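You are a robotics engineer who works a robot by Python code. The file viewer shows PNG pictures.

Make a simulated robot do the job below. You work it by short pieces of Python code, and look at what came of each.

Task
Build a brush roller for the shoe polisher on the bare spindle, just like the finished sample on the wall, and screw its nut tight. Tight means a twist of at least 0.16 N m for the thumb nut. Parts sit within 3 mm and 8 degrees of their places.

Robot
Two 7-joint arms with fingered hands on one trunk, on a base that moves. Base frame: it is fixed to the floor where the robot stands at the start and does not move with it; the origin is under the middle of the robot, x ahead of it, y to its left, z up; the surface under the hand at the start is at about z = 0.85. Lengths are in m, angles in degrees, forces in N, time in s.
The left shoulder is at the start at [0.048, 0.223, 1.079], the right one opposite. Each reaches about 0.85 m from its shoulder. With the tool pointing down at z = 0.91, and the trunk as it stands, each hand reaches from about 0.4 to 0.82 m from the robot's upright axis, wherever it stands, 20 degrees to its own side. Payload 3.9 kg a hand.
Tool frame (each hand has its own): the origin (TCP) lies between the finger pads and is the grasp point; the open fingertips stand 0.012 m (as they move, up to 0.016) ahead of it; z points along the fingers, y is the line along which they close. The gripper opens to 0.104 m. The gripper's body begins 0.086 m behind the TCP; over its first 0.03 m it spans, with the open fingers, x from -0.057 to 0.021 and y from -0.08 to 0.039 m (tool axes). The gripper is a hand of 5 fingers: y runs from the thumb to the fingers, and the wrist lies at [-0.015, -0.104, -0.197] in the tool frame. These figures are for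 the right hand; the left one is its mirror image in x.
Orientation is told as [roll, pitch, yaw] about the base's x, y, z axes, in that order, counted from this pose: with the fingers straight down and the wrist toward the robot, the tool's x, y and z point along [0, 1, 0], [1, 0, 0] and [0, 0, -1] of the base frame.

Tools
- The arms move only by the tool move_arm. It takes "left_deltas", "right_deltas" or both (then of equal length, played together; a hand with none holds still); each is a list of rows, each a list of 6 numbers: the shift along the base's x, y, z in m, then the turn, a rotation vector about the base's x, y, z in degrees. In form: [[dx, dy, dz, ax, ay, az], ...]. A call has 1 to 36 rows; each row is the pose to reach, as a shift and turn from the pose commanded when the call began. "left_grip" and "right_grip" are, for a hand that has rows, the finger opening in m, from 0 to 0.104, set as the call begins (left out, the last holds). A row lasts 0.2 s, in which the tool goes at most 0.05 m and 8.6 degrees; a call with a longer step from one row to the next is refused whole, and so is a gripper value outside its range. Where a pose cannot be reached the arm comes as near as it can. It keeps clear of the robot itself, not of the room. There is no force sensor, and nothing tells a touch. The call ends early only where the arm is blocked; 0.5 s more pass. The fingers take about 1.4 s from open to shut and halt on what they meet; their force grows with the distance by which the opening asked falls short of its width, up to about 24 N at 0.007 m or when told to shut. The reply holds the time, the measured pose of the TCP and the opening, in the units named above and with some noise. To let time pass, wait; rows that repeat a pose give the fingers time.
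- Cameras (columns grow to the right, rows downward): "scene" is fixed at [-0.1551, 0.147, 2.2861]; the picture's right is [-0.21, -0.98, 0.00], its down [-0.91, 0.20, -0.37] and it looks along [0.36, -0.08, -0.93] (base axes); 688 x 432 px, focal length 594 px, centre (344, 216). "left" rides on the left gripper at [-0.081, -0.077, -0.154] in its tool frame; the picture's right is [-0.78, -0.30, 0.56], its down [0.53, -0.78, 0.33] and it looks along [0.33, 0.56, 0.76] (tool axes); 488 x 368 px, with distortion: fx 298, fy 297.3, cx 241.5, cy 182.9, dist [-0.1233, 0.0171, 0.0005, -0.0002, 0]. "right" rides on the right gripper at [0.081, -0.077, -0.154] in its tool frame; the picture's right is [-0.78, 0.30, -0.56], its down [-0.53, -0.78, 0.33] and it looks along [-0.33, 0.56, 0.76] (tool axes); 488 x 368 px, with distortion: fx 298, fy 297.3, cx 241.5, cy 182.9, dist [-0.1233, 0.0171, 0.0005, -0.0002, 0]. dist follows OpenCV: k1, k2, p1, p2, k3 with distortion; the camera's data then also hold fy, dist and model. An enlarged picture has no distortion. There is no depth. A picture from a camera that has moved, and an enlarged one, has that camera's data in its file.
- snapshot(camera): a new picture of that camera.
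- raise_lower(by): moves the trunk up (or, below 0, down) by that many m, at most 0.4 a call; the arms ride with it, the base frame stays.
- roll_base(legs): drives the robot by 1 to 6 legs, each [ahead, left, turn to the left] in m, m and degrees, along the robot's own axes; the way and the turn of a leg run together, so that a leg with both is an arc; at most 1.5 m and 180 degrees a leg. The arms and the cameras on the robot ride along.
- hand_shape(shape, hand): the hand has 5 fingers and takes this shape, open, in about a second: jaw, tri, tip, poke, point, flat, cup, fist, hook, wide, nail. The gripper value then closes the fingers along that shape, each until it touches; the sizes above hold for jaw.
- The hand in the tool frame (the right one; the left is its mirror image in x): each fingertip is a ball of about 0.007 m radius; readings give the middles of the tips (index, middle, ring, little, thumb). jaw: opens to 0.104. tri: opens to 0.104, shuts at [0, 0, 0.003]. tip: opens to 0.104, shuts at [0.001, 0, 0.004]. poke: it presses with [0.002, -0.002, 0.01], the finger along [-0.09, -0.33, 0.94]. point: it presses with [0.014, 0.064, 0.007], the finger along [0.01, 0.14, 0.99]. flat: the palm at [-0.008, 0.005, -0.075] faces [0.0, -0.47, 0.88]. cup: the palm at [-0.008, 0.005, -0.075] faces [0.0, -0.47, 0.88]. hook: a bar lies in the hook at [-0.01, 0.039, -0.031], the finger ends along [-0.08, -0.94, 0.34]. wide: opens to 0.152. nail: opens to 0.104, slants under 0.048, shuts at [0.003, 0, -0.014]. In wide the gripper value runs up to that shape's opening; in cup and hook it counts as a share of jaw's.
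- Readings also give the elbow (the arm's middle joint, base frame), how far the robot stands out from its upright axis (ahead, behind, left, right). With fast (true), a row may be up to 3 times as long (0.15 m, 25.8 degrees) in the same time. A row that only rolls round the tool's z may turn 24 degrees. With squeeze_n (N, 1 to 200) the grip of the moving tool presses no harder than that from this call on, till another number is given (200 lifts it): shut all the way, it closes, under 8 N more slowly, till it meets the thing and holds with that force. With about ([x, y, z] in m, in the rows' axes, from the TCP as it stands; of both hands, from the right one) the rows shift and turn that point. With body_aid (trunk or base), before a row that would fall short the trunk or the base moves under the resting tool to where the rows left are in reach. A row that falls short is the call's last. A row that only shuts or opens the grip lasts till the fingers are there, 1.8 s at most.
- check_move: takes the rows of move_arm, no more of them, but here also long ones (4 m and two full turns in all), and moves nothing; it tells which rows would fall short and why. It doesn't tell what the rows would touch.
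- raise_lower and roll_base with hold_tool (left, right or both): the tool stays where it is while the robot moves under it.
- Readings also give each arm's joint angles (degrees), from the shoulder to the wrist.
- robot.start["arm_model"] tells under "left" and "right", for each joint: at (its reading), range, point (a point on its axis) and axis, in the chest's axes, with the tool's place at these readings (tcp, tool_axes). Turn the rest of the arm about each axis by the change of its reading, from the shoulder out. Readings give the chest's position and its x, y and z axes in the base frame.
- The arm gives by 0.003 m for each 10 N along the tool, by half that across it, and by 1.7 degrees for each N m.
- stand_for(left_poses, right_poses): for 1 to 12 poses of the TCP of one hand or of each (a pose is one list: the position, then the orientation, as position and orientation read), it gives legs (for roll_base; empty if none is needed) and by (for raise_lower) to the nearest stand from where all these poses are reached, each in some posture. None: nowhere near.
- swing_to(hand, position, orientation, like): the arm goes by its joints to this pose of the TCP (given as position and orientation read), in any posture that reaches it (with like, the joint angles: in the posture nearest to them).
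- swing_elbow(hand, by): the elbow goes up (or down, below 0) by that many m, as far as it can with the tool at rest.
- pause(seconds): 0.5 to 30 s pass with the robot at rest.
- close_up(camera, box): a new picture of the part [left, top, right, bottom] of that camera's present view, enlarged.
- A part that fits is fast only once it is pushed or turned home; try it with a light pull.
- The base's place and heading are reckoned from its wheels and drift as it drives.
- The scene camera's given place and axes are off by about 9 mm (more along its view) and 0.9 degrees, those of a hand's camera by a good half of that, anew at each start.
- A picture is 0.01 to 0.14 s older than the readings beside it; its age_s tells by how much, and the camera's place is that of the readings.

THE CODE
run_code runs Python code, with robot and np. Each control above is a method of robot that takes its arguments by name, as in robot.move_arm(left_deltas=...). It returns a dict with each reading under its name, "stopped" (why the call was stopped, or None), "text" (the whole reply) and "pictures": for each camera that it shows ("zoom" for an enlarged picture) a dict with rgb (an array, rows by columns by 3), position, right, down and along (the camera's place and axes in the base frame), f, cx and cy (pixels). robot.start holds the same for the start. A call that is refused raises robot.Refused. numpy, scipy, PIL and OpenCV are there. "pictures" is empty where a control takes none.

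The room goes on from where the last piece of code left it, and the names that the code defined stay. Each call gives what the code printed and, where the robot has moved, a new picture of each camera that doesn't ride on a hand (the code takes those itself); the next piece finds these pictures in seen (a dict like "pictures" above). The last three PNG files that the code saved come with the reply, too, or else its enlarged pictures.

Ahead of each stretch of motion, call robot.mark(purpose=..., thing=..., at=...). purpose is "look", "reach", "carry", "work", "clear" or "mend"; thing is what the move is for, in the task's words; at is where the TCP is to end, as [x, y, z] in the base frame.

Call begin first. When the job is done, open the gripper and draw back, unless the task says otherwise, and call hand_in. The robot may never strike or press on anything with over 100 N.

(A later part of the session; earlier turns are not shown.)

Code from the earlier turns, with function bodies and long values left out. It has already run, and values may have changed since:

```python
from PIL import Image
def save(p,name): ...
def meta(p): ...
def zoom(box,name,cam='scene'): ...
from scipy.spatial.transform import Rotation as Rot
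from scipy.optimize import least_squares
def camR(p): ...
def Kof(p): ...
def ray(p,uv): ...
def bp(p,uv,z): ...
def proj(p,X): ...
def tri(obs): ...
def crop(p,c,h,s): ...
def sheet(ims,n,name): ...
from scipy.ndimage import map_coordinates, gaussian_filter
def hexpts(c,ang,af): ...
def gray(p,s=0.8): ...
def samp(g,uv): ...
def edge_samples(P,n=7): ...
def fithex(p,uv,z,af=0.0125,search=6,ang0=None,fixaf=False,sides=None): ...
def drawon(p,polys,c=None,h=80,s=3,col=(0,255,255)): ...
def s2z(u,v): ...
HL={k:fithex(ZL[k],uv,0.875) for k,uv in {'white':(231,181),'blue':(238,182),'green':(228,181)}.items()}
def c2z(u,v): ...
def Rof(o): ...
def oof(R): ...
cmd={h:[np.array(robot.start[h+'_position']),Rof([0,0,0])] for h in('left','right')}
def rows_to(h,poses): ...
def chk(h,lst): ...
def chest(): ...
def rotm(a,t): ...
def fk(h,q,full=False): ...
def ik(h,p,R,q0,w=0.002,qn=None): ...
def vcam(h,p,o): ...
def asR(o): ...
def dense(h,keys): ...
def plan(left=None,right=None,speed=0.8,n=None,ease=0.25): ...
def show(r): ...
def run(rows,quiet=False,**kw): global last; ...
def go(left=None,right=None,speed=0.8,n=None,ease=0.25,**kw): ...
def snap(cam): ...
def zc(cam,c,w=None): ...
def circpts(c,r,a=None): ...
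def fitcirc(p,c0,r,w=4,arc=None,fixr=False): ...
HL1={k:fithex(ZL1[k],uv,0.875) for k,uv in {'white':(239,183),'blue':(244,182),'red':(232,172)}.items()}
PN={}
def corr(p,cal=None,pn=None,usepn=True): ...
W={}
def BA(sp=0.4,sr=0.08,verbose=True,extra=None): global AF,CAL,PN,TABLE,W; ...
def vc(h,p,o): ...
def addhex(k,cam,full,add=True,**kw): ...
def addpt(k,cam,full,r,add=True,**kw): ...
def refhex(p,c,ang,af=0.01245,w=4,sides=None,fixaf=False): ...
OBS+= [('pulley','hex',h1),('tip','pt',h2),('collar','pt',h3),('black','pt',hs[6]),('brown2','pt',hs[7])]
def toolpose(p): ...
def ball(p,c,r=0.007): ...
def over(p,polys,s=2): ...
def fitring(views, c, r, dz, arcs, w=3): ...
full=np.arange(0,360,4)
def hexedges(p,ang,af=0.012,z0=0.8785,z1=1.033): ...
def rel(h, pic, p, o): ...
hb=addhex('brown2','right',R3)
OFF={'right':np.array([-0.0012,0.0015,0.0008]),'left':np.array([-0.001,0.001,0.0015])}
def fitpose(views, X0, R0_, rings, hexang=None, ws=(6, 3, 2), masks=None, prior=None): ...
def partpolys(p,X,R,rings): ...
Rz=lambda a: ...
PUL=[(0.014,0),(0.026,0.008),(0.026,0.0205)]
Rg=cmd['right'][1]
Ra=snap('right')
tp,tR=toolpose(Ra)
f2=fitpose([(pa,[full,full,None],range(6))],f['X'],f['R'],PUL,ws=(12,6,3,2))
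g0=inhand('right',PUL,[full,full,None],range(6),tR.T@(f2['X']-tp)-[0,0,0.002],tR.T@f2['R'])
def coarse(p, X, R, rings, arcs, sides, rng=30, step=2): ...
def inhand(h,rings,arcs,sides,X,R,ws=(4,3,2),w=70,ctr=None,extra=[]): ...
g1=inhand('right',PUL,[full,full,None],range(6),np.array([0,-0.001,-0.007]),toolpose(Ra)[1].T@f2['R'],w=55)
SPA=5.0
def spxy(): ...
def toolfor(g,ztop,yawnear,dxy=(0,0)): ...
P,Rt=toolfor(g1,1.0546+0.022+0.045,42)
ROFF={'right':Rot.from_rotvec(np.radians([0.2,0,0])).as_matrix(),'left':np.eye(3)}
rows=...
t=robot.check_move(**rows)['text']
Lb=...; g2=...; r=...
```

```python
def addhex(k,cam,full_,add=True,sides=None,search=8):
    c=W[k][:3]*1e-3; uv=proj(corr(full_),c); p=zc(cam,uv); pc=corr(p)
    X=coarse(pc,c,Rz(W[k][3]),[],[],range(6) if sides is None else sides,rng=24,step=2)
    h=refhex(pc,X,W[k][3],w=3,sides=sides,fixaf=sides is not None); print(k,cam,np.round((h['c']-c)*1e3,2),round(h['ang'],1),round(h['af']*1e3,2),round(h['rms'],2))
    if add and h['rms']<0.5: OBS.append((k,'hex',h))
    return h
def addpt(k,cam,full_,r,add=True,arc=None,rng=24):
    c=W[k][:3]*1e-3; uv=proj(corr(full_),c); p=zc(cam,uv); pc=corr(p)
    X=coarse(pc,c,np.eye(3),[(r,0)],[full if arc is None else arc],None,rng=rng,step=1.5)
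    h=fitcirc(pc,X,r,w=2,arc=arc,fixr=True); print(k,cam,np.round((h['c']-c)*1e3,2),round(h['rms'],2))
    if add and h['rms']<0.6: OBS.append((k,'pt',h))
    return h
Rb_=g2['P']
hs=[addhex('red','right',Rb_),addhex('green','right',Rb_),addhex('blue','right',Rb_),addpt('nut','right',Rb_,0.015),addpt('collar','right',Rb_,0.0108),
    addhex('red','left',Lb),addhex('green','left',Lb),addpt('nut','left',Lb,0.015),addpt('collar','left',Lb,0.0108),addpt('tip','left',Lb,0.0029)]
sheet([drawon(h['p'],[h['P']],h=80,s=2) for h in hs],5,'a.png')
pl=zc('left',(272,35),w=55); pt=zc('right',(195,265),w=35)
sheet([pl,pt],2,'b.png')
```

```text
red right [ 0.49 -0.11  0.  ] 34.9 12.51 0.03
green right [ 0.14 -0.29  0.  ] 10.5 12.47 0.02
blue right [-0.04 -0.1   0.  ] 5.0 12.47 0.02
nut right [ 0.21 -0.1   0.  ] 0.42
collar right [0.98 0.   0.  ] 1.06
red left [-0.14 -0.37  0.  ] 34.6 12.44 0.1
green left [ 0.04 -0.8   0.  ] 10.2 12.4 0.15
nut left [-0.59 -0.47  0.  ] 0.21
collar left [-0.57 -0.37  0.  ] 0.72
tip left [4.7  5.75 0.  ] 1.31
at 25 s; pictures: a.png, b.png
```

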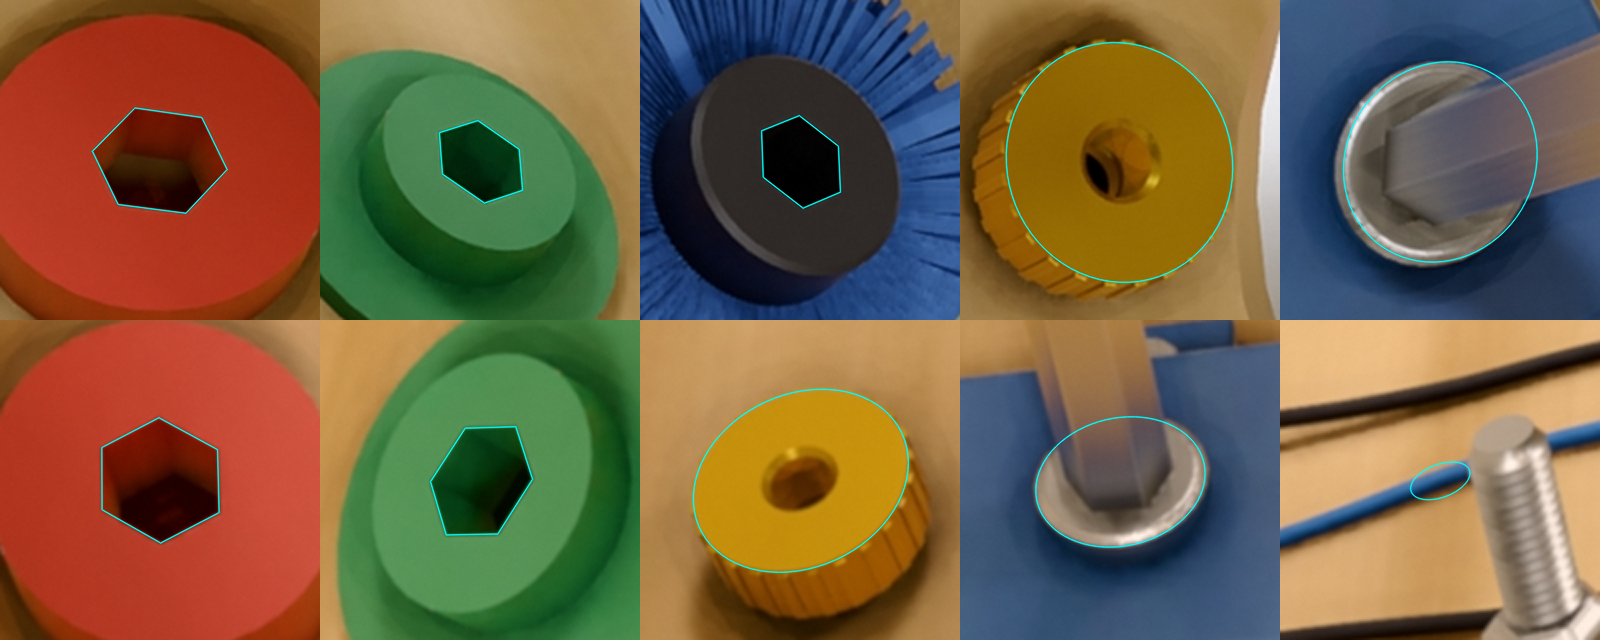

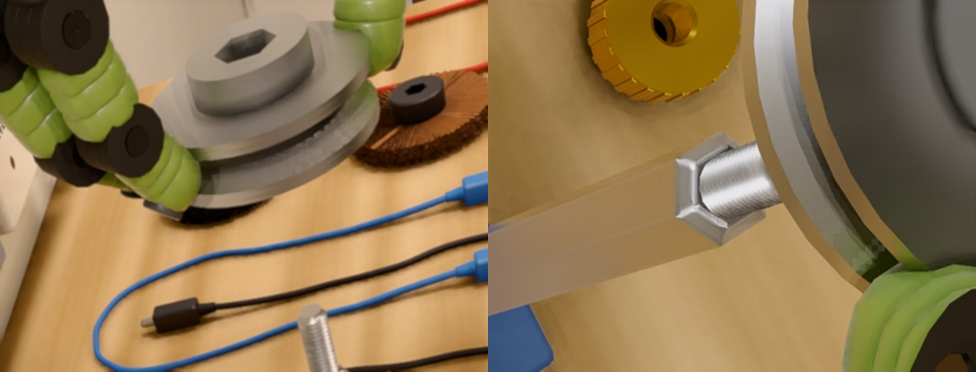

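```python
p=hs[-1]['p']; u=np.mean(hs[-1]['P'],0)+[32,-22]; ht=fitcirc(p,bp(p,u,1.0546),0.0029,w=3,fixr=True); print(ht['c'],ht['rms']); OBS.append(('tip','pt',ht))
BA(sp=0.5,sr=0.1)
pl=corr(pl); pt=corr(pt); pr=corr(g2['p']['raw'])
f=fitpose([(pr,[full,full,None],range(6)),(pl,[full,None,None],range(6))],g2['X'],g2['R'],PUL,ws=(5,3,2)); print(f['X'],Rot.from_matrix(f['R']).as_euler('xyz',degrees=True),f['rms'],f['inl'])
def spin_polys(p):
    c=spxy(); z=W['tip'][2]*1e-3
    return [proj(p,hexpts([*c,z-0.0218],SPA,0.012)),proj(p,circpts([*c,z],0.0029))]
sheet([over(q,partpolys(q,f['X'],f['R'],PUL)+spin_polys(q),2) for q in (pl,pt)],2,'a.png')
```

```text
[0.4395 0.0514 1.0546] 0.18629169890982844
cost 26.4 n 486 table 850.0 1.9 AF 12.48
scene [ 2.8  -1.75 10.14 -0.32 -0.27 -0.48] [2.73 2.45 2.49 0.08 0.1  0.07]
left [-2.33  5.47 -9.71 -0.19 -0.18 -0.44] [1.29 1.3  1.39 0.08 0.08 0.09]
right [-0.38 -1.04 -0.15 -0.26  0.08  0.12] [1.39 1.2  1.44 0.09 0.1  0.1 ]
black [ 610.1 -436.9  875.8   40.2] [0.9 0.8 1.9]
blue [626.5 154.4 875.8   5. ] [0.9 0.7 1.9]
brown1 [463.8 -84.1 875.8  54.1] [0.8 0.6 1.9]
brown2 [ 483.2 -456.   875.9   56.1] [0.9 0.7 1.9]
collar [440.2  51.9 878.3   0. ] [0.7 0.7 2. ]
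green [595.5 284.7 865.6  10.6] [0.9 0.7 1.9]
nut [519.6  79.7 865.8   0. ] [0.8 0.6 1.9]
pulley [ 526.  -573.2  872.2   56.8] [1.  0.9 2. ]
pulley2 [ 457.6 -542.   871.8   52.5] [1.  0.8 1.9]
red [412.7 195.1 865.8  34.9] [0.8 0.6 1.9]
tip [ 440.2   51.9 1054.8    0. ] [0.7 0.7 2. ]
white [603.6 -25.4 875.8   5.7] [0.8 0.6 1.9]
('left', 0) [ 0.23  0.03 -0.05 -0.02 -0.05 -0.02]
('left', 1) [-0.72  0.45  0.01  0.05  0.02 -0.05]
('left', 2) [ 0.39 -0.51  0.14 -0.08 -0.03 -0.04]
('left', 14) [-0.05  0.1  -0.16  0.03  0.04  0.08]
('right', 0) [-0.03  0.15  0.07  0.04  0.04  0.05]
('right', 1) [ 0.   -0.15  0.23 -0.04 -0.   -0.03]
('right', 2) [-0.56 -0.27 -0.16 -0.02  0.05 -0.04]
('right', 3) [ 0.55  0.26  0.01  0.01 -0.06  0.02]
('right', 14) [ 0.03 -0.01 -0.15 -0.   -0.02  0.01]
[]
[0.4391 0.0551 1.1241] [  0.601   -0.2198 125.9532] 0.5747813803171841 0.6707317073170732
at 25 s; pictures: a.png
```

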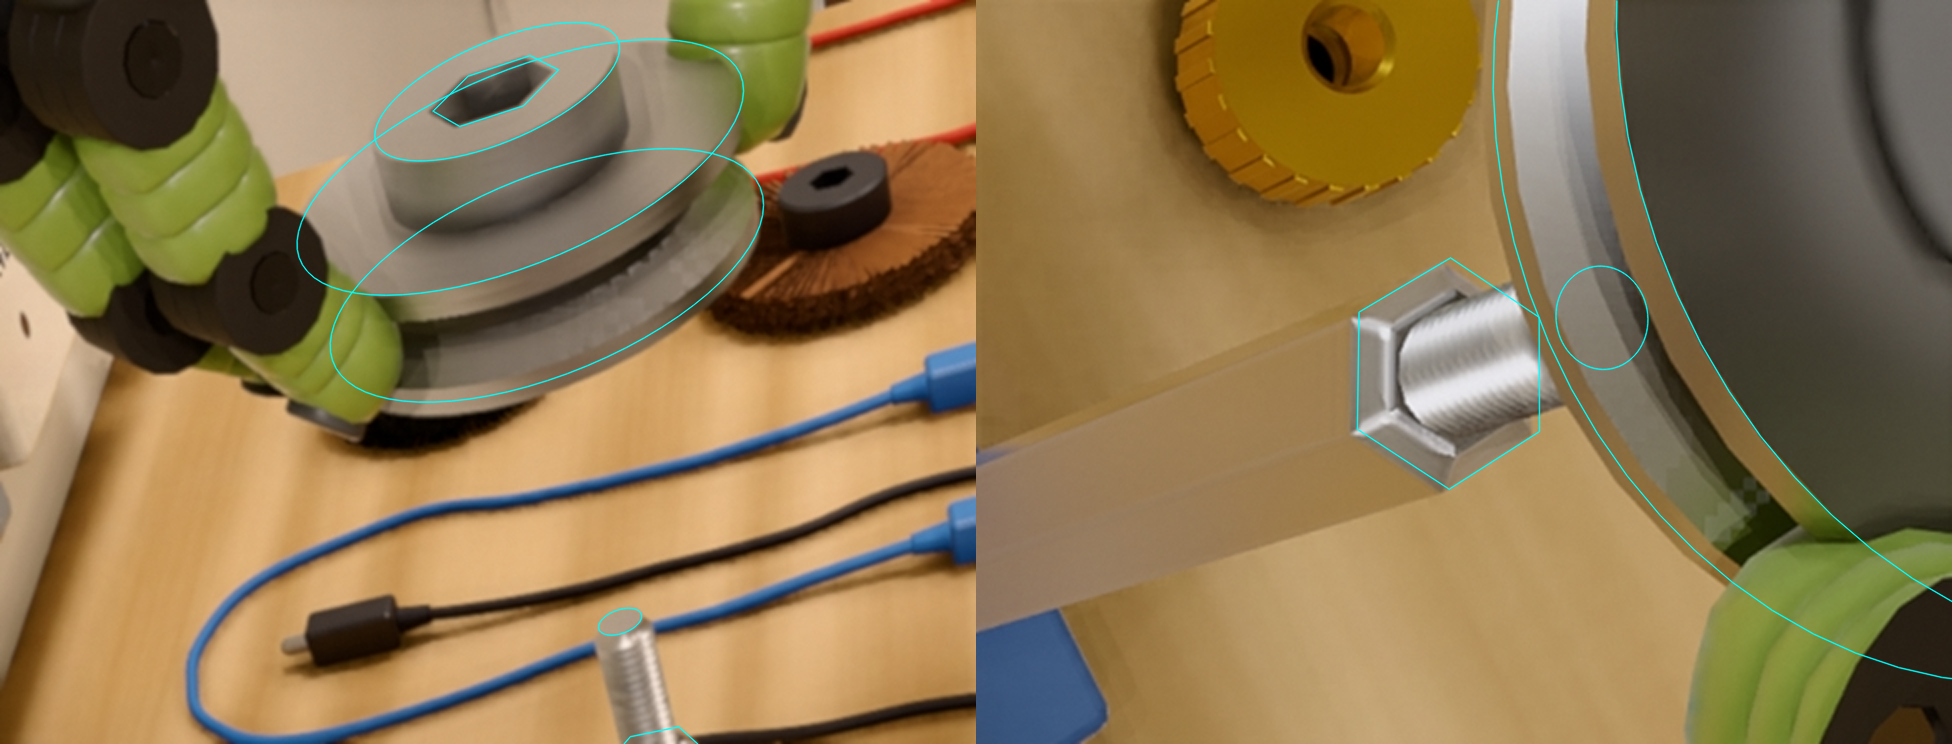

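```python
def locate(cam,P,ks,verbose=True):
    hs=[]
    for k in ks:
        c=W[k][:3]*1e-3; uv=proj(corr(P),c)
        if not(25<uv[0]<463 and 20<uv[1]<348): continue
        pc=corr(zc(cam,uv))
        if k in('nut','tip'):
            rr={'nut':0.015,'tip':0.0029}[k]; X=coarse(pc,c,np.eye(3),[(rr,0)],[full],None,rng=14,step=1.5); h=fitcirc(pc,X,rr,w=2,fixr=True)
        else:
            X=coarse(pc,c,Rz(W[k][3]),[],[],range(6),rng=20,step=2); h=refhex(pc,X,W[k][3],w=3)
            if abs(h['af']*1e3-AF)>0.4: h['rms']=9
        if verbose: print('  lm',k,np.round((h['c']-c)[:2]*1e3,2),round(h['rms'],2))
        if h['rms']<0.5 and np.linalg.norm(h['c']-c)<0.004: hs.append((k,h))
    key=(cam,P['step'])
    def res(x):
        return np.concatenate([(proj(corr(h['p']['raw'],None,{key:x}),W[k][:3]*1e-3)-h['uv'])/0.7 for k,h in hs]+[x/np.array([.6,.6,.6,.08,.08,.08])])
    PN[key]=least_squares(res,np.zeros(6),loss='soft_l1').x
    if verbose: print('  pose fix',cam,np.round(PN[key],2))
def status(f,H):
    b=f['X']-f['R'][:,2]*H; e=Rot.from_matrix(f['R']).as_euler('xyz',degrees=True); a=(e[2]-SPA+30)%60-30
    print('top off mm',np.round((f['X'][:2]-spxy())*1e3,1),'bottom off',np.round((b[:2]-spxy())*1e3,1),'bottom z',round(b[2],4),'top z',round(f['X'][2],4),'axis',np.round(np.degrees(f['R'][:2,2]),1),'hex err',round(a,1))
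def corrected(h,f,ztop,gain=1.0,level=True):
    # commanded pose that puts the held part on the axis at ztop
    e=Rot.from_matrix(f['R']).as_euler('xyz',degrees=True); a=e[2]-((e[2]-SPA+30)%60-30)
    dR=Rz(a)@f['R'].T if level else Rz(a-e[2]); Xn=np.r_[f['X'][:2]+gain*(spxy()-f['X'][:2]),ztop]
    tpn=Xn+dR@(f['tp']-f['X'])
    return cmd[h][0]+tpn-f['tp'],dR@cmd[h][1]
f['tp']=toolpose(Rb_)[0]; status(f,0.022)
P,Rt=corrected('right',f,1.080)
r=go(right=[(P+[0,0,0.015],Rt),(P,Rt)],speed=0.3)
Pn=snap('right'); locate('right',Pn,['red','green','blue','nut'])
g3=inhand('right',PUL,[full,full,None],range(6),g2['Xt'],g2['Rt'],w=55); status(g3,0.022)
Pl=snap('left'); locate('left',Pl,['red','green','nut']); pl=corr(zc('left',proj(corr(Pl),np.r_[spxy(),1.06]),w=50))
sheet([g3['im'],over(pl,partpolys(pl,g3['X'],g3['R'],PUL)+spin_polys(pl),1)],2,'a.png')
```

```text
top off mm [-1.1  3.2] bottom off [-1.3  3.1] bottom z 1.1021 top z 1.1241 axis [0.6 0.2] hex err 1.0
left [0.4384, 0.2548, 1.0697] [-17.9, -8.1, -60.0] open 0.1039 err mm [-1.6  4.8 -0.3] q [74.5, 51.6, -21.9, 94.6, 110.9, -102.0, -8.0]
right [0.4415, 0.053, 1.0691] [2.2, -1.0, 39.8] open 0.0419 err mm [-1.3  3.2  1.1] q [107.8, 19.0, -66.6, 104.7, -100.4, 85.8, -132.6]
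t 26.2 stopped None base [-0.0022, 0.0003, -0.1] chest [0.0102, 0.0011, 1.0821]
  lm red [0.76 0.07] 0.17
  lm green [ 0.65 -0.07] 0.06
  lm blue [0.41 0.11] 0.05
  lm nut [0.05 0.58] 1.12
  pose fix right [-0.15  0.16 -0.76  0.01  0.02  0.02]
part [0.4396 0.0508 1.0778] [ -0.2   0.2 126.1] in tool [-0.7 -2.3 -9.1] rms 0.25 inl 0.88 | tool [0.4409 0.0531 1.0689] [ 2.14 -0.97 39.78]
top off mm [-0.6 -1.2] bottom off [-0.5 -1.2] bottom z 1.0558 top z 1.0778 axis [-0.3  0. ] hex err 1.1
  lm red [-0.04 -0.29] 0.02
  lm green [ 0.11 -0.6 ] 0.04
  lm nut [-0.32 -0.36] 0.4
  pose fix left [-0.05  0.18 -0.23  0.02  0.03  0.06]
at 26 s; pictures: scene, a.png
```

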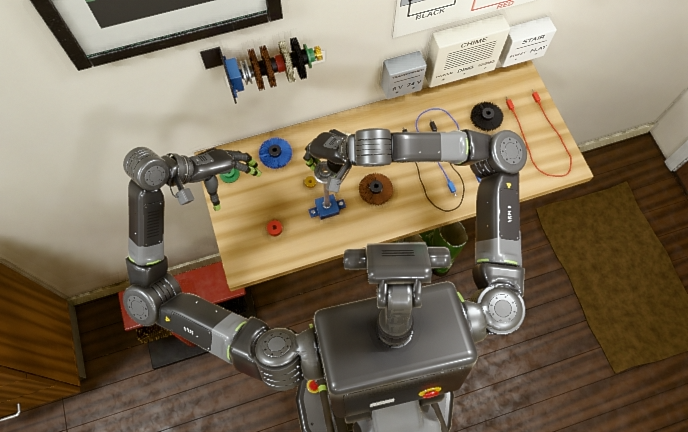

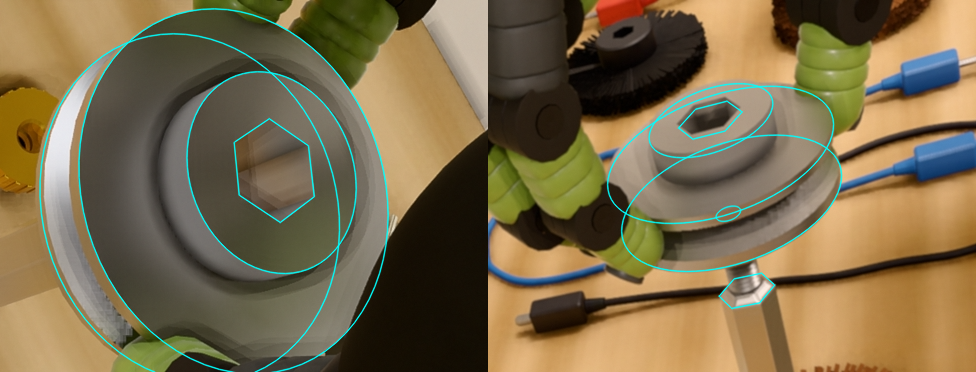

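```python
P,Rt=corrected('right',g3,1.047,gain=0.8,level=False)
r=go(right=[(P+[0,0,0.022],Rt),(P,Rt)],n=6,ease=0.1)
Pn=snap('right'); locate('right',Pn,['red','green','blue'],False)
g4=inhand('right',PUL,[full,full,None],range(6),g3['Xt'],g3['Rt'],w=55); status(g4,0.022)
Pl=snap('left'); pl=corr(zc('left',proj(corr(Pl),np.r_[spxy(),1.05]),w=50))
sheet([g4['im'],pl],2,'a.png'); print(r['right_fingertips'])
```

```text
left [0.4385, 0.255, 1.0696] [-17.9, -8.1, -60.0] open 0.1039 err mm [-1.5  5.  -0.4] q [74.5, 51.6, -21.9, 94.6, 110.9, -102.0, -8.0]
right [0.442, 0.0527, 1.0397] [2.1, -0.9, 39.1] open 0.0415 err mm [-1.3  2.   2.5] q [105.0, 19.9, -68.8, 107.6, -103.7, 84.1, -130.4]
t 27.8 stopped None base [-0.0022, 0.0003, -0.1] chest [0.0104, 0.0013, 1.0821]
part [0.4394 0.0518 1.048 ] [ -0.6   0.2 126.6] in tool [-0.1 -2.3 -8.7] rms 0.23 inl 0.83 | tool [0.441  0.0536 1.0393] [ 2.07 -0.86 39.08]
top off mm [-0.7 -0.1] bottom off [-0.5 -0.1] bottom z 1.026 top z 1.048 axis [-0.7 -0.2] hex err 1.6
[[0.0093, 0.0261, 0.0038], [-0.009, 0.0265, 0.0046], [-0.0255, -0.0041, -0.0661], [-0.0374, -0.0047, -0.0712], [0.0001, -0.0314, 0.0033]]
at 28 s; pictures: scene, a.png
```

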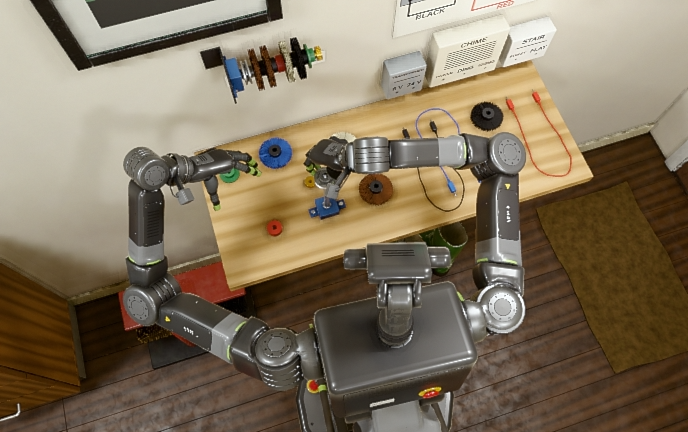

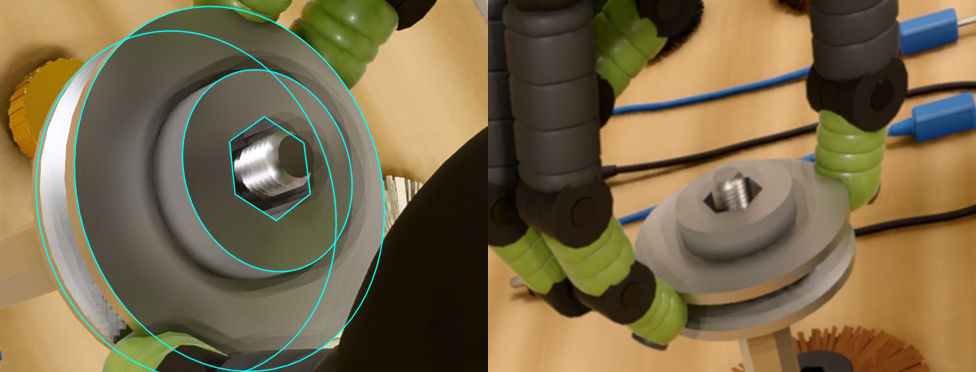

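```python
r=go(right=[(cmd['right'][0]+[0.0003,0,-0.051],cmd['right'][1])],n=6,ease=0.2)
Pn=snap('right'); g5=inhand('right',PUL,[full,None,None],None,g4['Xt'],g4['Rt'],w=55); status(g5,0.022)
Pl=snap('left'); pl=corr(zc('left',proj(corr(Pl),np.r_[spxy(),1.03]),w=60))
sheet([g5['im'],pl,Pn],3,'a.png'); print(r['right_fingertips'])
```

```text
left [0.4382, 0.2549, 1.0697] [-17.9, -8.1, -60.0] open 0.1039 err mm [-1.8  4.9 -0.3] q [74.5, 51.6, -21.9, 94.6, 110.9, -102.0, -8.0]
right [0.4431, 0.0518, 0.9884] [2.1, -0.9, 39.1] open 0.041 err mm [-0.5  1.1  2.2] q [99.9, 21.2, -72.7, 111.2, -109.6, 80.5, -128.5]
t 29.3 stopped None base [-0.0022, 0.0003, -0.1] chest [0.0101, 0.0011, 1.0821]
part [0.4407 0.0527 0.9971] [ -0.5  -0.3 127.2] in tool [ 0.1 -2.4 -8.7] rms 0.17 inl 0.89 | tool [0.4425 0.0545 0.9884] [ 2.19 -0.87 39.03]
top off mm [0.5 0.8] bottom off [0.6 1. ] bottom z 0.9751 top z 0.9971 axis [-0.2 -0.5] hex err 2.2
[[0.0093, 0.0261, 0.0038], [-0.009, 0.0265, 0.0046], [-0.0255, -0.0041, -0.0661], [-0.0374, -0.0047, -0.0712], [0.0007, -0.0318, 0.0022]]
at 29 s; pictures: scene, a.png
```

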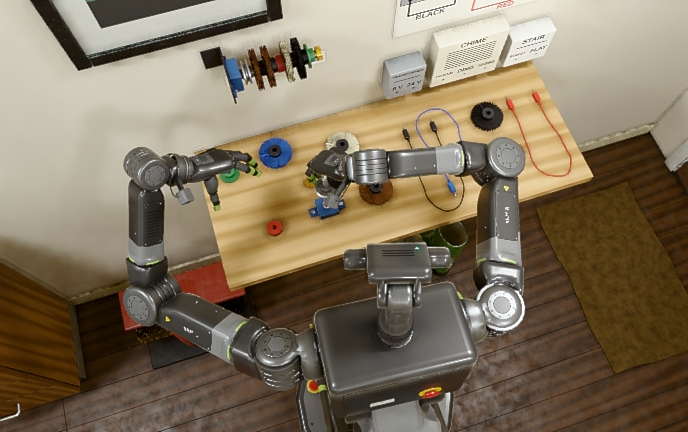

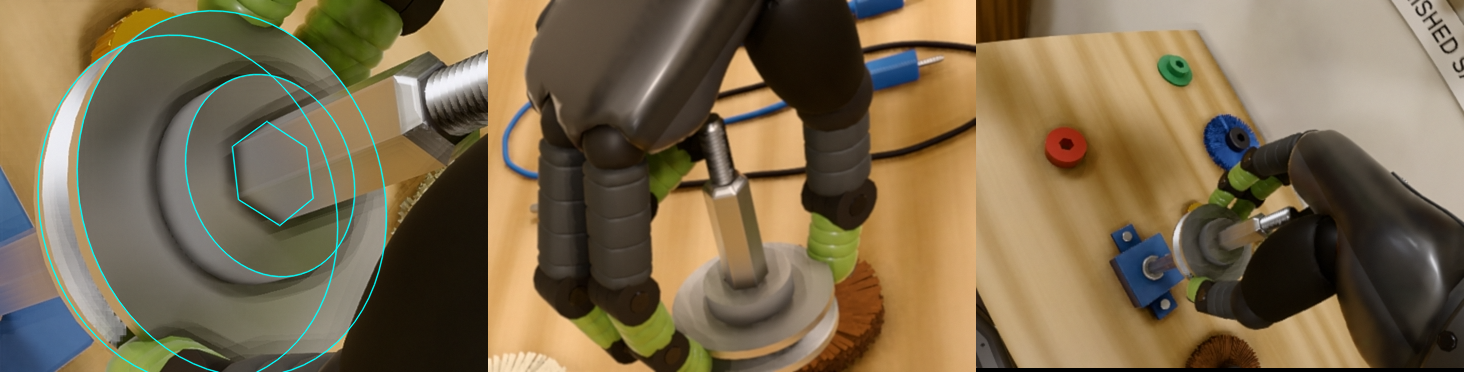

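```python
robot.mark(purpose='clear',thing='pulley: let it slide down to the collar',at=[0.442,0.054,0.988])
r=run({'right_deltas':[[0]*6]},right_grip=0.066)
Pn=snap('right'); Pl=snap('left'); pl=corr(zc('left',proj(corr(Pl),np.r_[spxy(),0.9]),w=41)); 
X=np.r_[spxy(),0.8783+0.022]
a=over(pl,partpolys(pl,X,Rz(5),PUL),1)
# brush geometry
ims=[a,Pn]
for k,h in (('white',HL['white']),('blue',HL['blue']),('white',HL1['white']),('brown2',hb)):
    p=corr(h['p'].get('raw',h['p'])); c=bp(p,h['uv'],W[k][2]*1e-3)
    ims.append(over(p,[proj(p,circpts(c-[0,0,dz],r_)) for r_,dz in((0.015,0),(0.016,0.001),(0.016,0.012),(0.044,0.012))],1))
sheet(ims,3,'a.png')
```

```text
left [0.4383, 0.255, 1.0696] [-17.9, -8.1, -60.0] open 0.1039 err mm [-1.7  5.  -0.4] q [74.5, 51.6, -21.9, 94.5, 110.9, -102.0, -8.0]
right [0.4432, 0.052, 0.9887] [2.1, -0.9, 39.1] open 0.0681 err mm [-0.4  1.3  2.5] q [100.0, 21.2, -72.7, 111.2, -109.5, 80.5, -128.5]
t 30.8 stopped None base [-0.0022, 0.0003, -0.1] chest [0.0101, 0.0012, 1.0821]
at 31 s; pictures: scene, a.png
```

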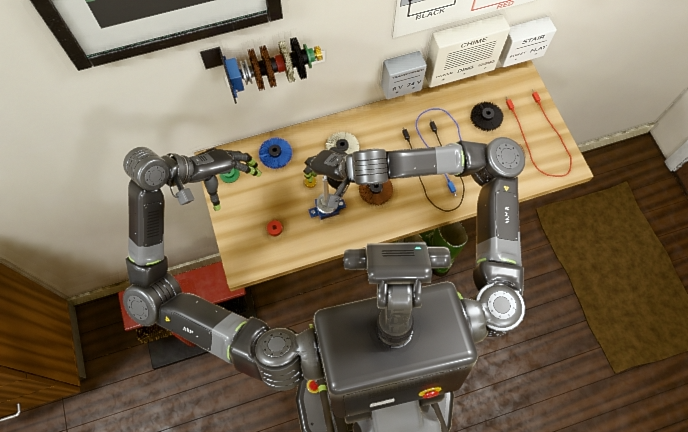

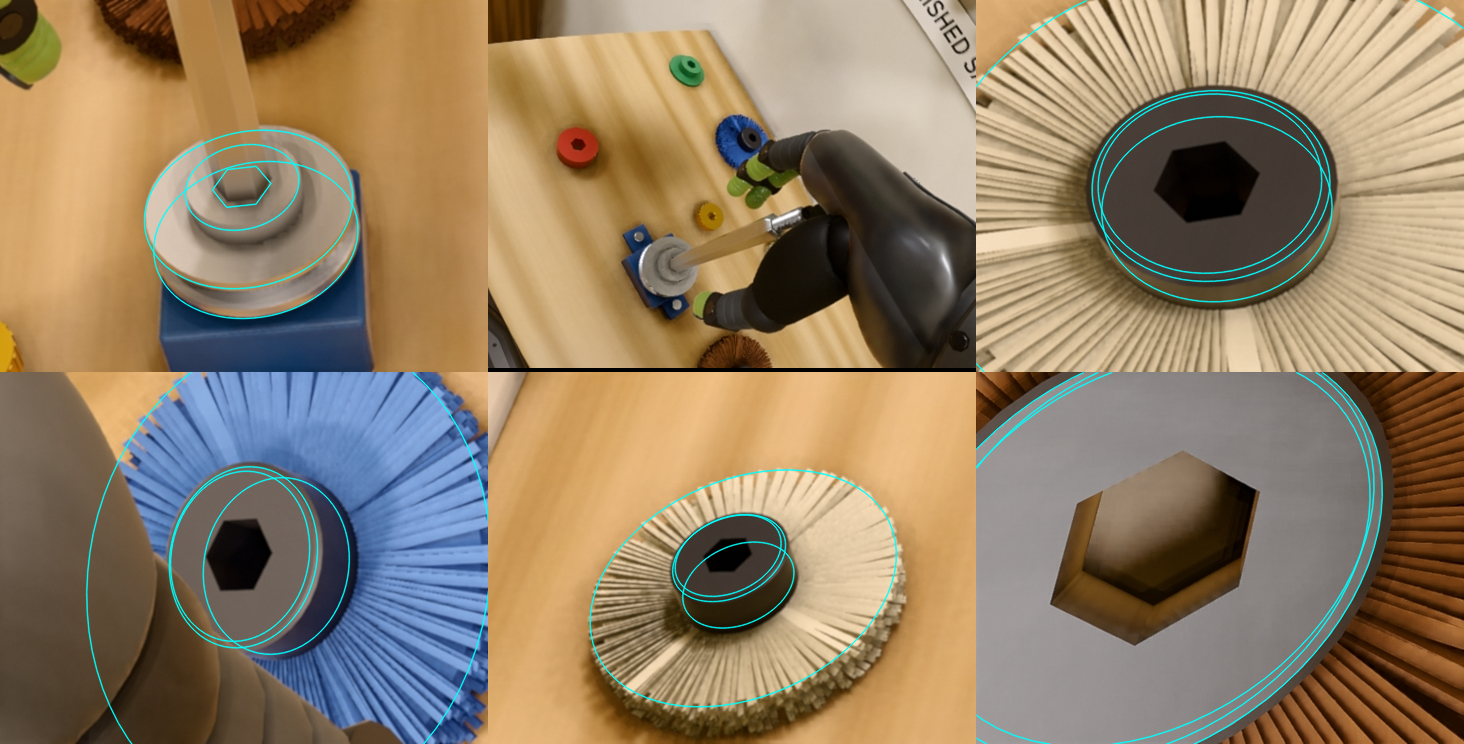

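```python
BR=[(0.016,0),(0.017,0.012)]
def hover(h,k,yaw,dz,inh=(0,0.0),roll=0):
    c=W[k][:3]*1e-3; Rg=Rof([0,0,yaw]); t=c-Rg@np.array([inh[0],inh[1],0]); t[2]=c[2]+dz
    return t-OFF[h],ROFF[h].T@Rg
p0=cmd['right'][0]; R0c=cmd['right'][1]; ex=R0c[:,0]
P,Rg=hover('right','brown1',30,0.02,(0,-0.001))
robot.mark(purpose='reach',thing='first brown brush',at=[0.464,-0.084,0.875])
rows=plan(right=[(p0-0.03*ex+[0,0,0.012],R0c),(p0-0.07*ex+[-0.008,-0.008,0.005],Rof([1,0,36])),(P+[0.003,0.004,0.03],Rof([0,0,31])),(P,Rg)],speed=0.6)
t=robot.check_move(**rows)['text']; print(t[:200],len(rows['right_deltas']))
def look_part(h,k,rings,arcs,w=55):
    P=snap(h); tp,tR=toolpose(P); c=W[k][:3]*1e-3; p=corr(zc(h,proj(corr(P),c),w=w))
    X=coarse(p,c,Rz(W[k][3]),rings,arcs,range(6)); f=fitpose([(p,arcs,range(6))],X,Rz(W[k][3]),rings,ws=(4,3,2))
    hx=refhex(p,bp(p,proj(p,f['X']),c[2]),W[k][3],w=2,fixaf=True)
    f.update(tp=tp,tR=tR,p=p,P=P,c=hx['c'],im=over(p,partpolys(p,f['X'],f['R'],rings),1),Xt=tR.T@(f['X']-tp),Rt=tR.T@Rz(hx['ang']))
    print(k,'free fit',f['X'],np.round(Rot.from_matrix(f['R']).as_euler('xyz',degrees=True),1),'rms',round(f['rms'],2),'on plane',hx['c'],round(hx['ang'],1),'moved',np.round((hx['c']-c)*1e3,1),'| in tool free',np.round(f['Xt']*1e3,1),'plane',np.round(tR.T@(hx['c']-tp)*1e3,1))
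    return f
if 'every row' in t:
    r=run(rows,right_grip=0.046); print(r['right_fingertips'])
    b0=look_part('right','brown1',BR,[full,None]); sheet([b0['im'],b0['P']],2,'a.png')
```

```text
every row is in reach
right fingertips at the last pose, as now bent (base frame): [[0.495, -0.057, 0.892], [0.504, -0.071, 0.892], [0.472, -0.108, 0.955], [0.475, -0.119, 0.959], [0.428, -0.105, 0.89 9
left [0.4384, 0.2546, 1.0698] [-17.9, -8.1, -60.0] open 0.1039 err mm [-1.6  4.6 -0.2] q [74.5, 51.6, -21.9, 94.5, 110.9, -102.1, -8.1]
right [0.4645, -0.0836, 0.8973] [-0.1, 0.1, 30.0] open 0.0454 err mm [-0.9  1.5  2.5] q [88.5, 43.6, -76.0, 122.0, -118.9, 74.9, -131.3]
t 33.1 stopped None base [-0.0022, 0.0003, -0.1] chest [0.0101, 0.001, 1.0839]
[[0.0086, 0.0299, 0.0042], [-0.0087, 0.0301, 0.0033], [-0.0245, -0.0066, -0.0555], [-0.0363, -0.008, -0.0613], [0.0001, -0.0306, 0.003]]
brown1 free fit [ 0.4646 -0.0837  0.8744] [-0.1  0.1 53.7] rms 0.22 on plane [ 0.4637 -0.0834  0.8758] 53.8 moved [-0.   0.7  0. ] | in tool free [-1.8 -1.1 22.5] plane [-1.1 -1.7 21. ]
at 33 s; pictures: scene, a.png
```

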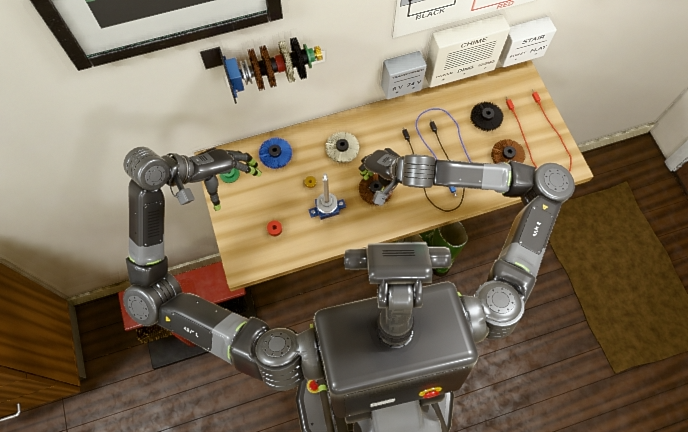

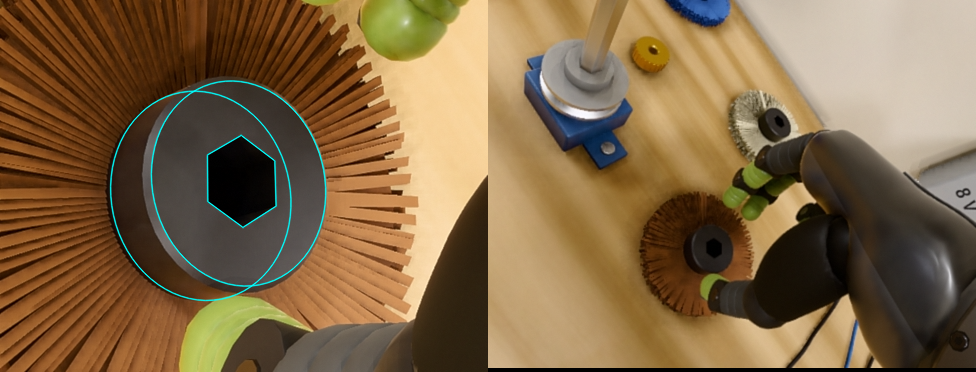

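```python
Rg=cmd['right'][1]
r=go(right=[(cmd['right'][0]+b0['tR']@np.array([-0.001,-0.0008,0.023]),Rg)],n=3,quiet=True)
b1=look_part('right','brown1',BR,[full,None]); print(r['right_position'],r['right_orientation'],r['right_fingertips'])
if np.linalg.norm(b1['Xt'][:2])<0.004:
    r=run({'right_deltas':[[0]*6]},right_grip=0.0,squeeze_n=14); print(r['right_fingertips'])
    b2=inhand('right',BR,[full,None],range(6),b1['Xt'],b1['Rt'],w=55)
    sheet([b1['im'],b2['im']],2,'a.png')
else: sheet([b1['im'],b1['P']],2,'a.png')
```

```text
brown1 free fit [ 0.4631 -0.0828  0.8746] [-0.  -0.4 53.7] rms 0.24 on plane [ 0.4622 -0.0825  0.8758] 53.7 moved [-1.5  1.6  0. ] | in tool free [-0.7 -0.1  0.9] plane [-0.  -0.7 -0.3]
[0.4648, -0.084, 0.8759] [-0.1, 0.0, 30.0] [[0.0086, 0.0299, 0.0042], [-0.0087, 0.0301, 0.0033], [-0.0245, -0.0066, -0.0555], [-0.0363, -0.008, -0.0613], [0.0001, -0.0306, 0.003]]
left [0.4381, 0.2547, 1.0697] [-18.0, -8.2, -60.0] open 0.1039 err mm [-1.9  4.7 -0.3] q [74.5, 51.5, -21.9, 94.4, 110.9, -102.1, -8.2]
right [0.4647, -0.084, 0.8762] [0.0, 0.1, 30.0] open 0.032 err mm [-0.5  2.4  4.4] q [85.9, 44.2, -77.3, 122.2, -122.0, 72.9, -131.1]
t 34.8 stopped None base [-0.0022, 0.0003, -0.1] chest [0.0103, 0.0012, 1.0831]
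[[0.0095, 0.0228, 0.0038], [-0.0084, 0.0211, 0.0041], [-0.0245, -0.0066, -0.0555], [-0.0363, -0.008, -0.0613], [0.0003, -0.0251, 0.0032]]
part [ 0.4631 -0.0828  0.8747] [ 0.  -0.4 53.9] in tool [-0.7  0.   1.1] rms 0.21 inl 0.95 | tool [ 0.4627 -0.0822  0.8758] [-0.03  0.08 30.01]
at 35 s; pictures: scene, a.png
```

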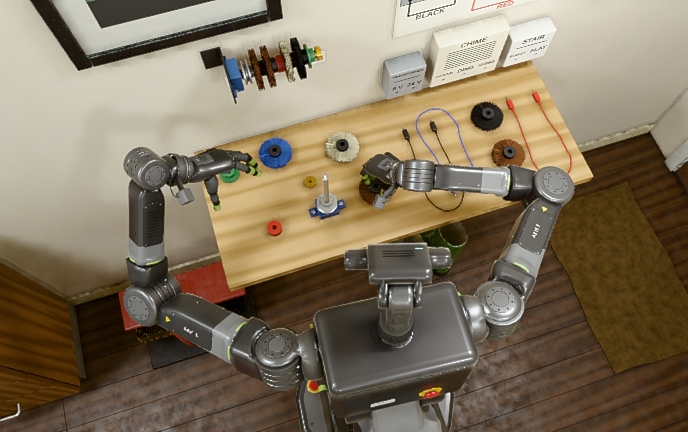

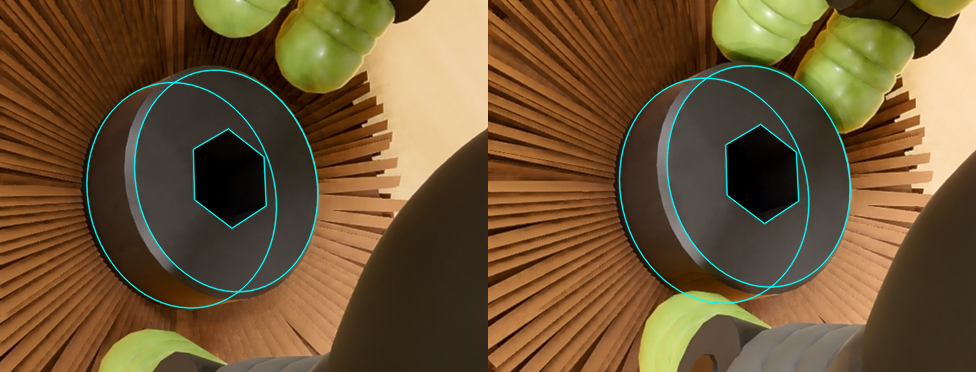

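```python
robot.mark(purpose='carry',thing='first brown brush onto the spindle',at=[0.44,0.052,0.99])
r=go(right=[(cmd['right'][0]+[0,0.001,0.03],Rg)],n=3,quiet=True); print(r['right_opening'],r['right_fingertips'])
b3=inhand('right',BR,[full,None],range(6),b2['Xt'],b2['Rt'],w=55)
ims=[b3['im']]
if r['right_opening']>0.028 and b3['Xt'][2]<0.003:
    OFFS={'right':np.array([-0.0015,0.003,0.0015])}
    P,Rt=toolfor(b3,1.0548+0.026+0.008,42); P=P-OFFS['right']; print(P,oof(Rt))
    rows=plan(right=[([0.461,-0.07,1.0],[0,0,34]),([0.452,-0.025,1.09],[0,0,38]),(P+[0.002,-0.012,0.008],Rt),(P,Rt)],speed=0.7)
    r=run(rows); print(r['right_fingertips'])
    Pn=snap('right'); locate('right',Pn,['red','green','blue'])
    b4=inhand('right',BR,[full,None],range(6),b3['Xt'],b3['Rt'],w=55); status(b4,0.026)
    Pl=snap('left'); locate('left',Pl,['red','green','nut'],False); pl=corr(zc('left',proj(corr(Pl),np.r_[spxy(),1.065]),w=60))
    ims+=[b4['im'],over(pl,partpolys(pl,b4['X'],b4['R'],BR+[(0.045,0.012)])+spin_polys(pl),1)]
sheet(ims,3,'a.png')
```

```text
0.0262 [[0.0091, 0.0199, 0.0038], [-0.0086, 0.019, 0.004], [-0.023, -0.0071, -0.0619], [-0.0357, -0.0077, -0.0672], [0.0003, -0.0214, 0.0033]]
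part [ 0.4634 -0.0827  0.9014] [-0.5  0.4 55.4] in tool [-0.7 -0.4  1. ] rms 0.22 inl 0.87 | tool [ 0.4634 -0.0819  0.9024] [-0.09  0.19 30.05]
at 36 s; pictures: scene, a.png
```

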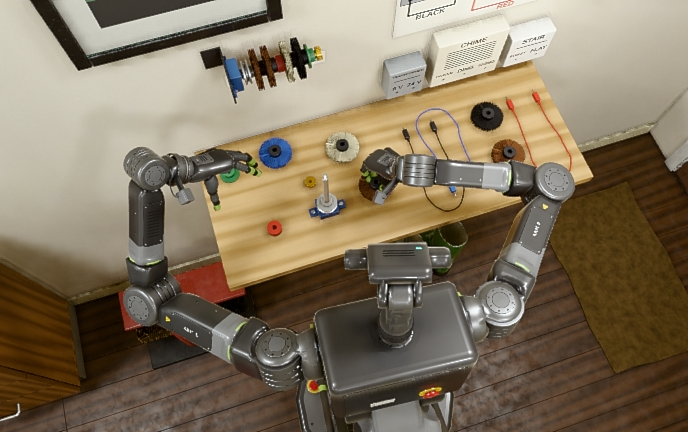

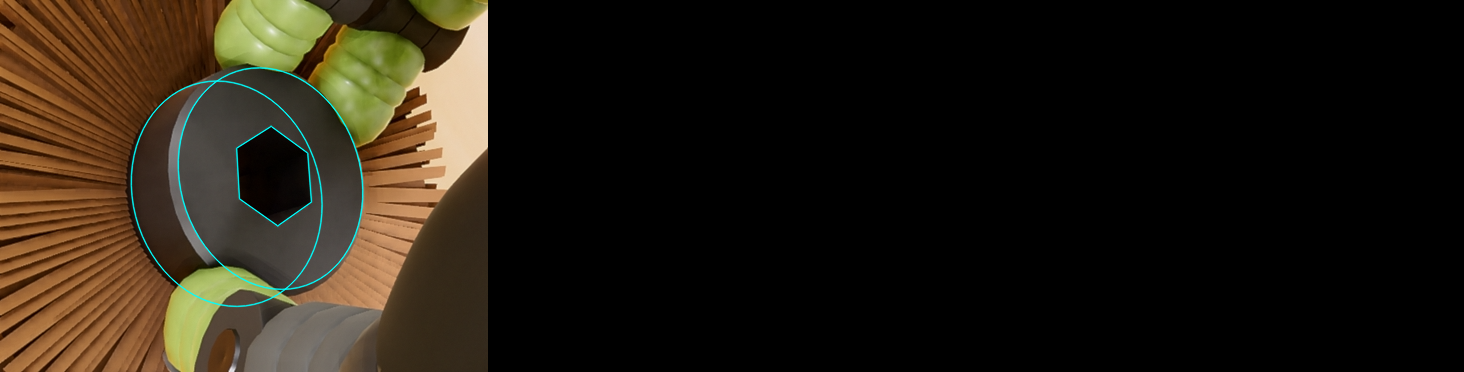

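```python
OFFS={'right':np.array([-0.0015,0.003,0.0012])}
P,Rt=toolfor(b3,1.0548+0.026+0.008,42); P=P-OFFS['right']; print(P,oof(Rt))
rows=plan(right=[([0.461,-0.07,1.0],[0,0,34]),([0.452,-0.025,1.09],[0,0,38]),(P+[0.002,-0.012,0.008],Rt),(P,Rt)],speed=0.7)
r=run(rows); print(r['right_fingertips'])
def measure(h,g,rings,arcs,H,lm,show_rings=None,other=None,sides=range(6)):
    Pn=snap(h); locate(h,Pn,lm,False)
    f=inhand(h,rings,arcs,sides,g['Xt'],g['Rt'],w=55); status(f,H); ims=[f['im']]
    o='left' if h=='right' else 'right'
    Po=snap(o); uv=proj(corr(Po),np.r_[spxy(),f['X'][2]-0.02])
    if 0<uv[0]<488 and 0<uv[1]<368 and other is not None:
        locate(o,Po,other,False); pl=corr(zc(o,uv,w=60)); ims.append(over(pl,partpolys(pl,f['X'],f['R'],show_rings or rings)+spin_polys(pl),1))
    ims.append(Pn); sheet(ims,3,'a.png'); return f
BRS=BR+[(0.045,0.012)]
b4=measure('right',b3,BR,[full,None],0.026,['red','green','blue'],BRS,['red','green','nut'])
```

```text
[0.4415 0.0497 1.0886] [ 0.5403  0.0915 39.6157]
left [0.4384, 0.2547, 1.0697] [-18.0, -8.2, -60.0] open 0.1039 err mm [-1.6  4.7 -0.3] q [74.6, 51.5, -21.9, 94.6, 110.9, -102.0, -8.0]
right [0.4406, 0.0524, 1.088] [0.3, 0.0, 39.5] open 0.0257 err mm [-0.9  2.7 -0.6] q [112.1, 17.8, -67.6, 101.8, -97.5, 87.3, -133.5]
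t 38.7 stopped None base [-0.0022, 0.0003, -0.1] chest [0.0111, 0.0015, 1.0825]
[[0.0091, 0.0199, 0.0038], [-0.0086, 0.019, 0.004], [-0.0248, -0.005, -0.0657], [-0.0364, -0.0051, -0.0692], [0.0003, -0.0214, 0.0033]]
part [0.4398 0.0527 1.0884] [ 0.6 -0.4 64.3] in tool [-0.4 -0.5  1. ] rms 0.26 inl 0.88 | tool [0.4399 0.0533 1.0893] [ 0.21  0.12 39.43]
top off mm [-0.4  0.7] bottom off [-0.6  1. ] bottom z 1.0624 top z 1.0884 axis [ 0.4 -0.7] hex err -0.7
at 39 s; pictures: scene, a.png
```

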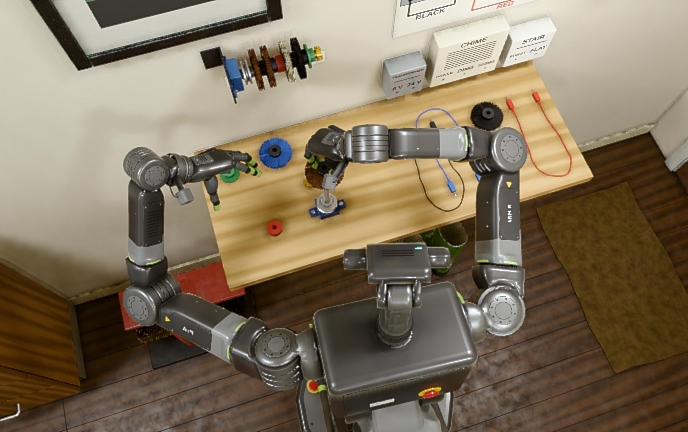

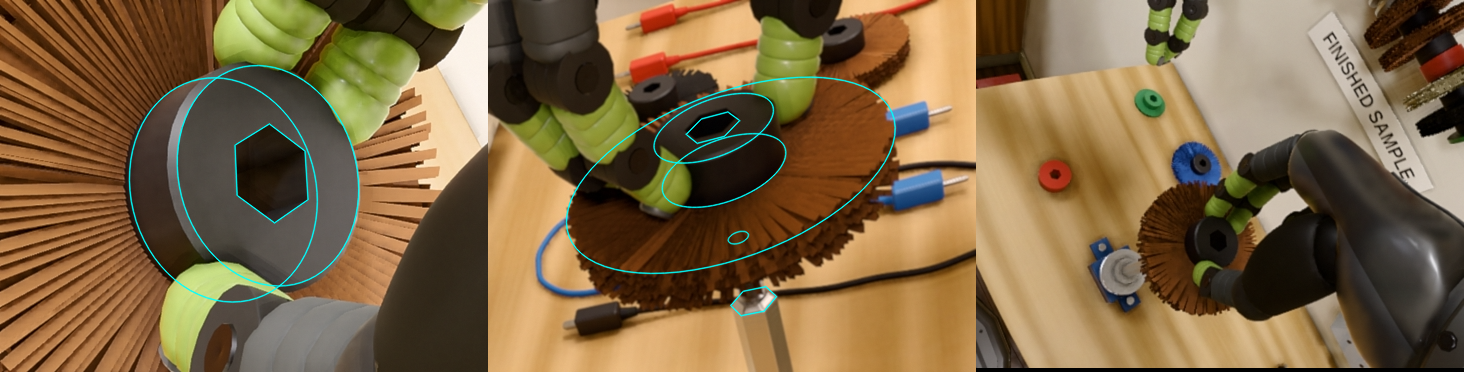

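```python
SPA=5.5
def insert(h,f,H,rings,arcs,lm,zend,show_rings=None,other=None,zb=1.025):
    P,Rt=corrected(h,f,zb+H,gain=0.9); d=f['X'][2]-(zb+H)
    r=go(**{h:[(P+[0,0,d*0.75],Rt),(P,Rt)]},n=max(5,int(d/0.006)),ease=0.1,quiet=True); print(r[h+'_position'],r[h+'_orientation'],r[h+'_opening'],'err',np.round((r[h+'_position']-cmd[h][0])*1e3,1))
    g=measure(h,f,rings,arcs,H,lm,show_rings,other)
    ok=abs(g['X'][2]-(zb+H))<0.0035 and abs(g['Xt'][2]-f['Xt'][2])<0.002 and np.degrees(np.linalg.norm(g['R'][:2,2]))<3 and not r['stopped']
    print('on the hexagon:',ok)
    if ok and zend is not None:
        d=g['tp'][2]-zend
        r=go(**{h:[(cmd[h][0]+[0,0,-d],cmd[h][1])]},n=max(2,int(d/0.009)),ease=0.2,quiet=True); print(r[h+'_position'],r[h+'_orientation'],r[h+'_opening'],'err',np.round((r[h+'_position']-cmd[h][0])*1e3,1))
    return g,ok
b5,ok=insert('right',b4,0.026,BR,[full,None],['red','green','blue'],0.988,BRS,['red','green','nut'])
if ok:
    Pn=snap('right'); Pl=snap('left'); pl=corr(zc('left',proj(corr(Pl),np.r_[spxy(),1.01]),w=70)); sheet([Pn,pl],2,'b.png')
```

```text
[0.4404, 0.0504, 1.0527] [-0.3, 0.2, 41.1] 0.0257 err [-1.5  1.3  1.5]
part [0.4404 0.0514 1.0523] [ 0.7 -0.1 65.8] in tool [-0.3 -0.3  1. ] rms 0.33 inl 0.81 | tool [0.4404 0.0518 1.0533] [-0.31  0.32 41.02]
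top off mm [ 0.2 -0.5] bottom off [-0.1 -0.3] bottom z 1.0263 top z 1.0523 axis [ 0.6 -0.4] hex err 0.3
on the hexagon: True
[0.4411, 0.05, 0.9877] [-0.4, 0.3, 40.9] 0.0256 err [-0.8  0.9  1.8]
at 42 s; pictures: scene, a.png, b.png
```

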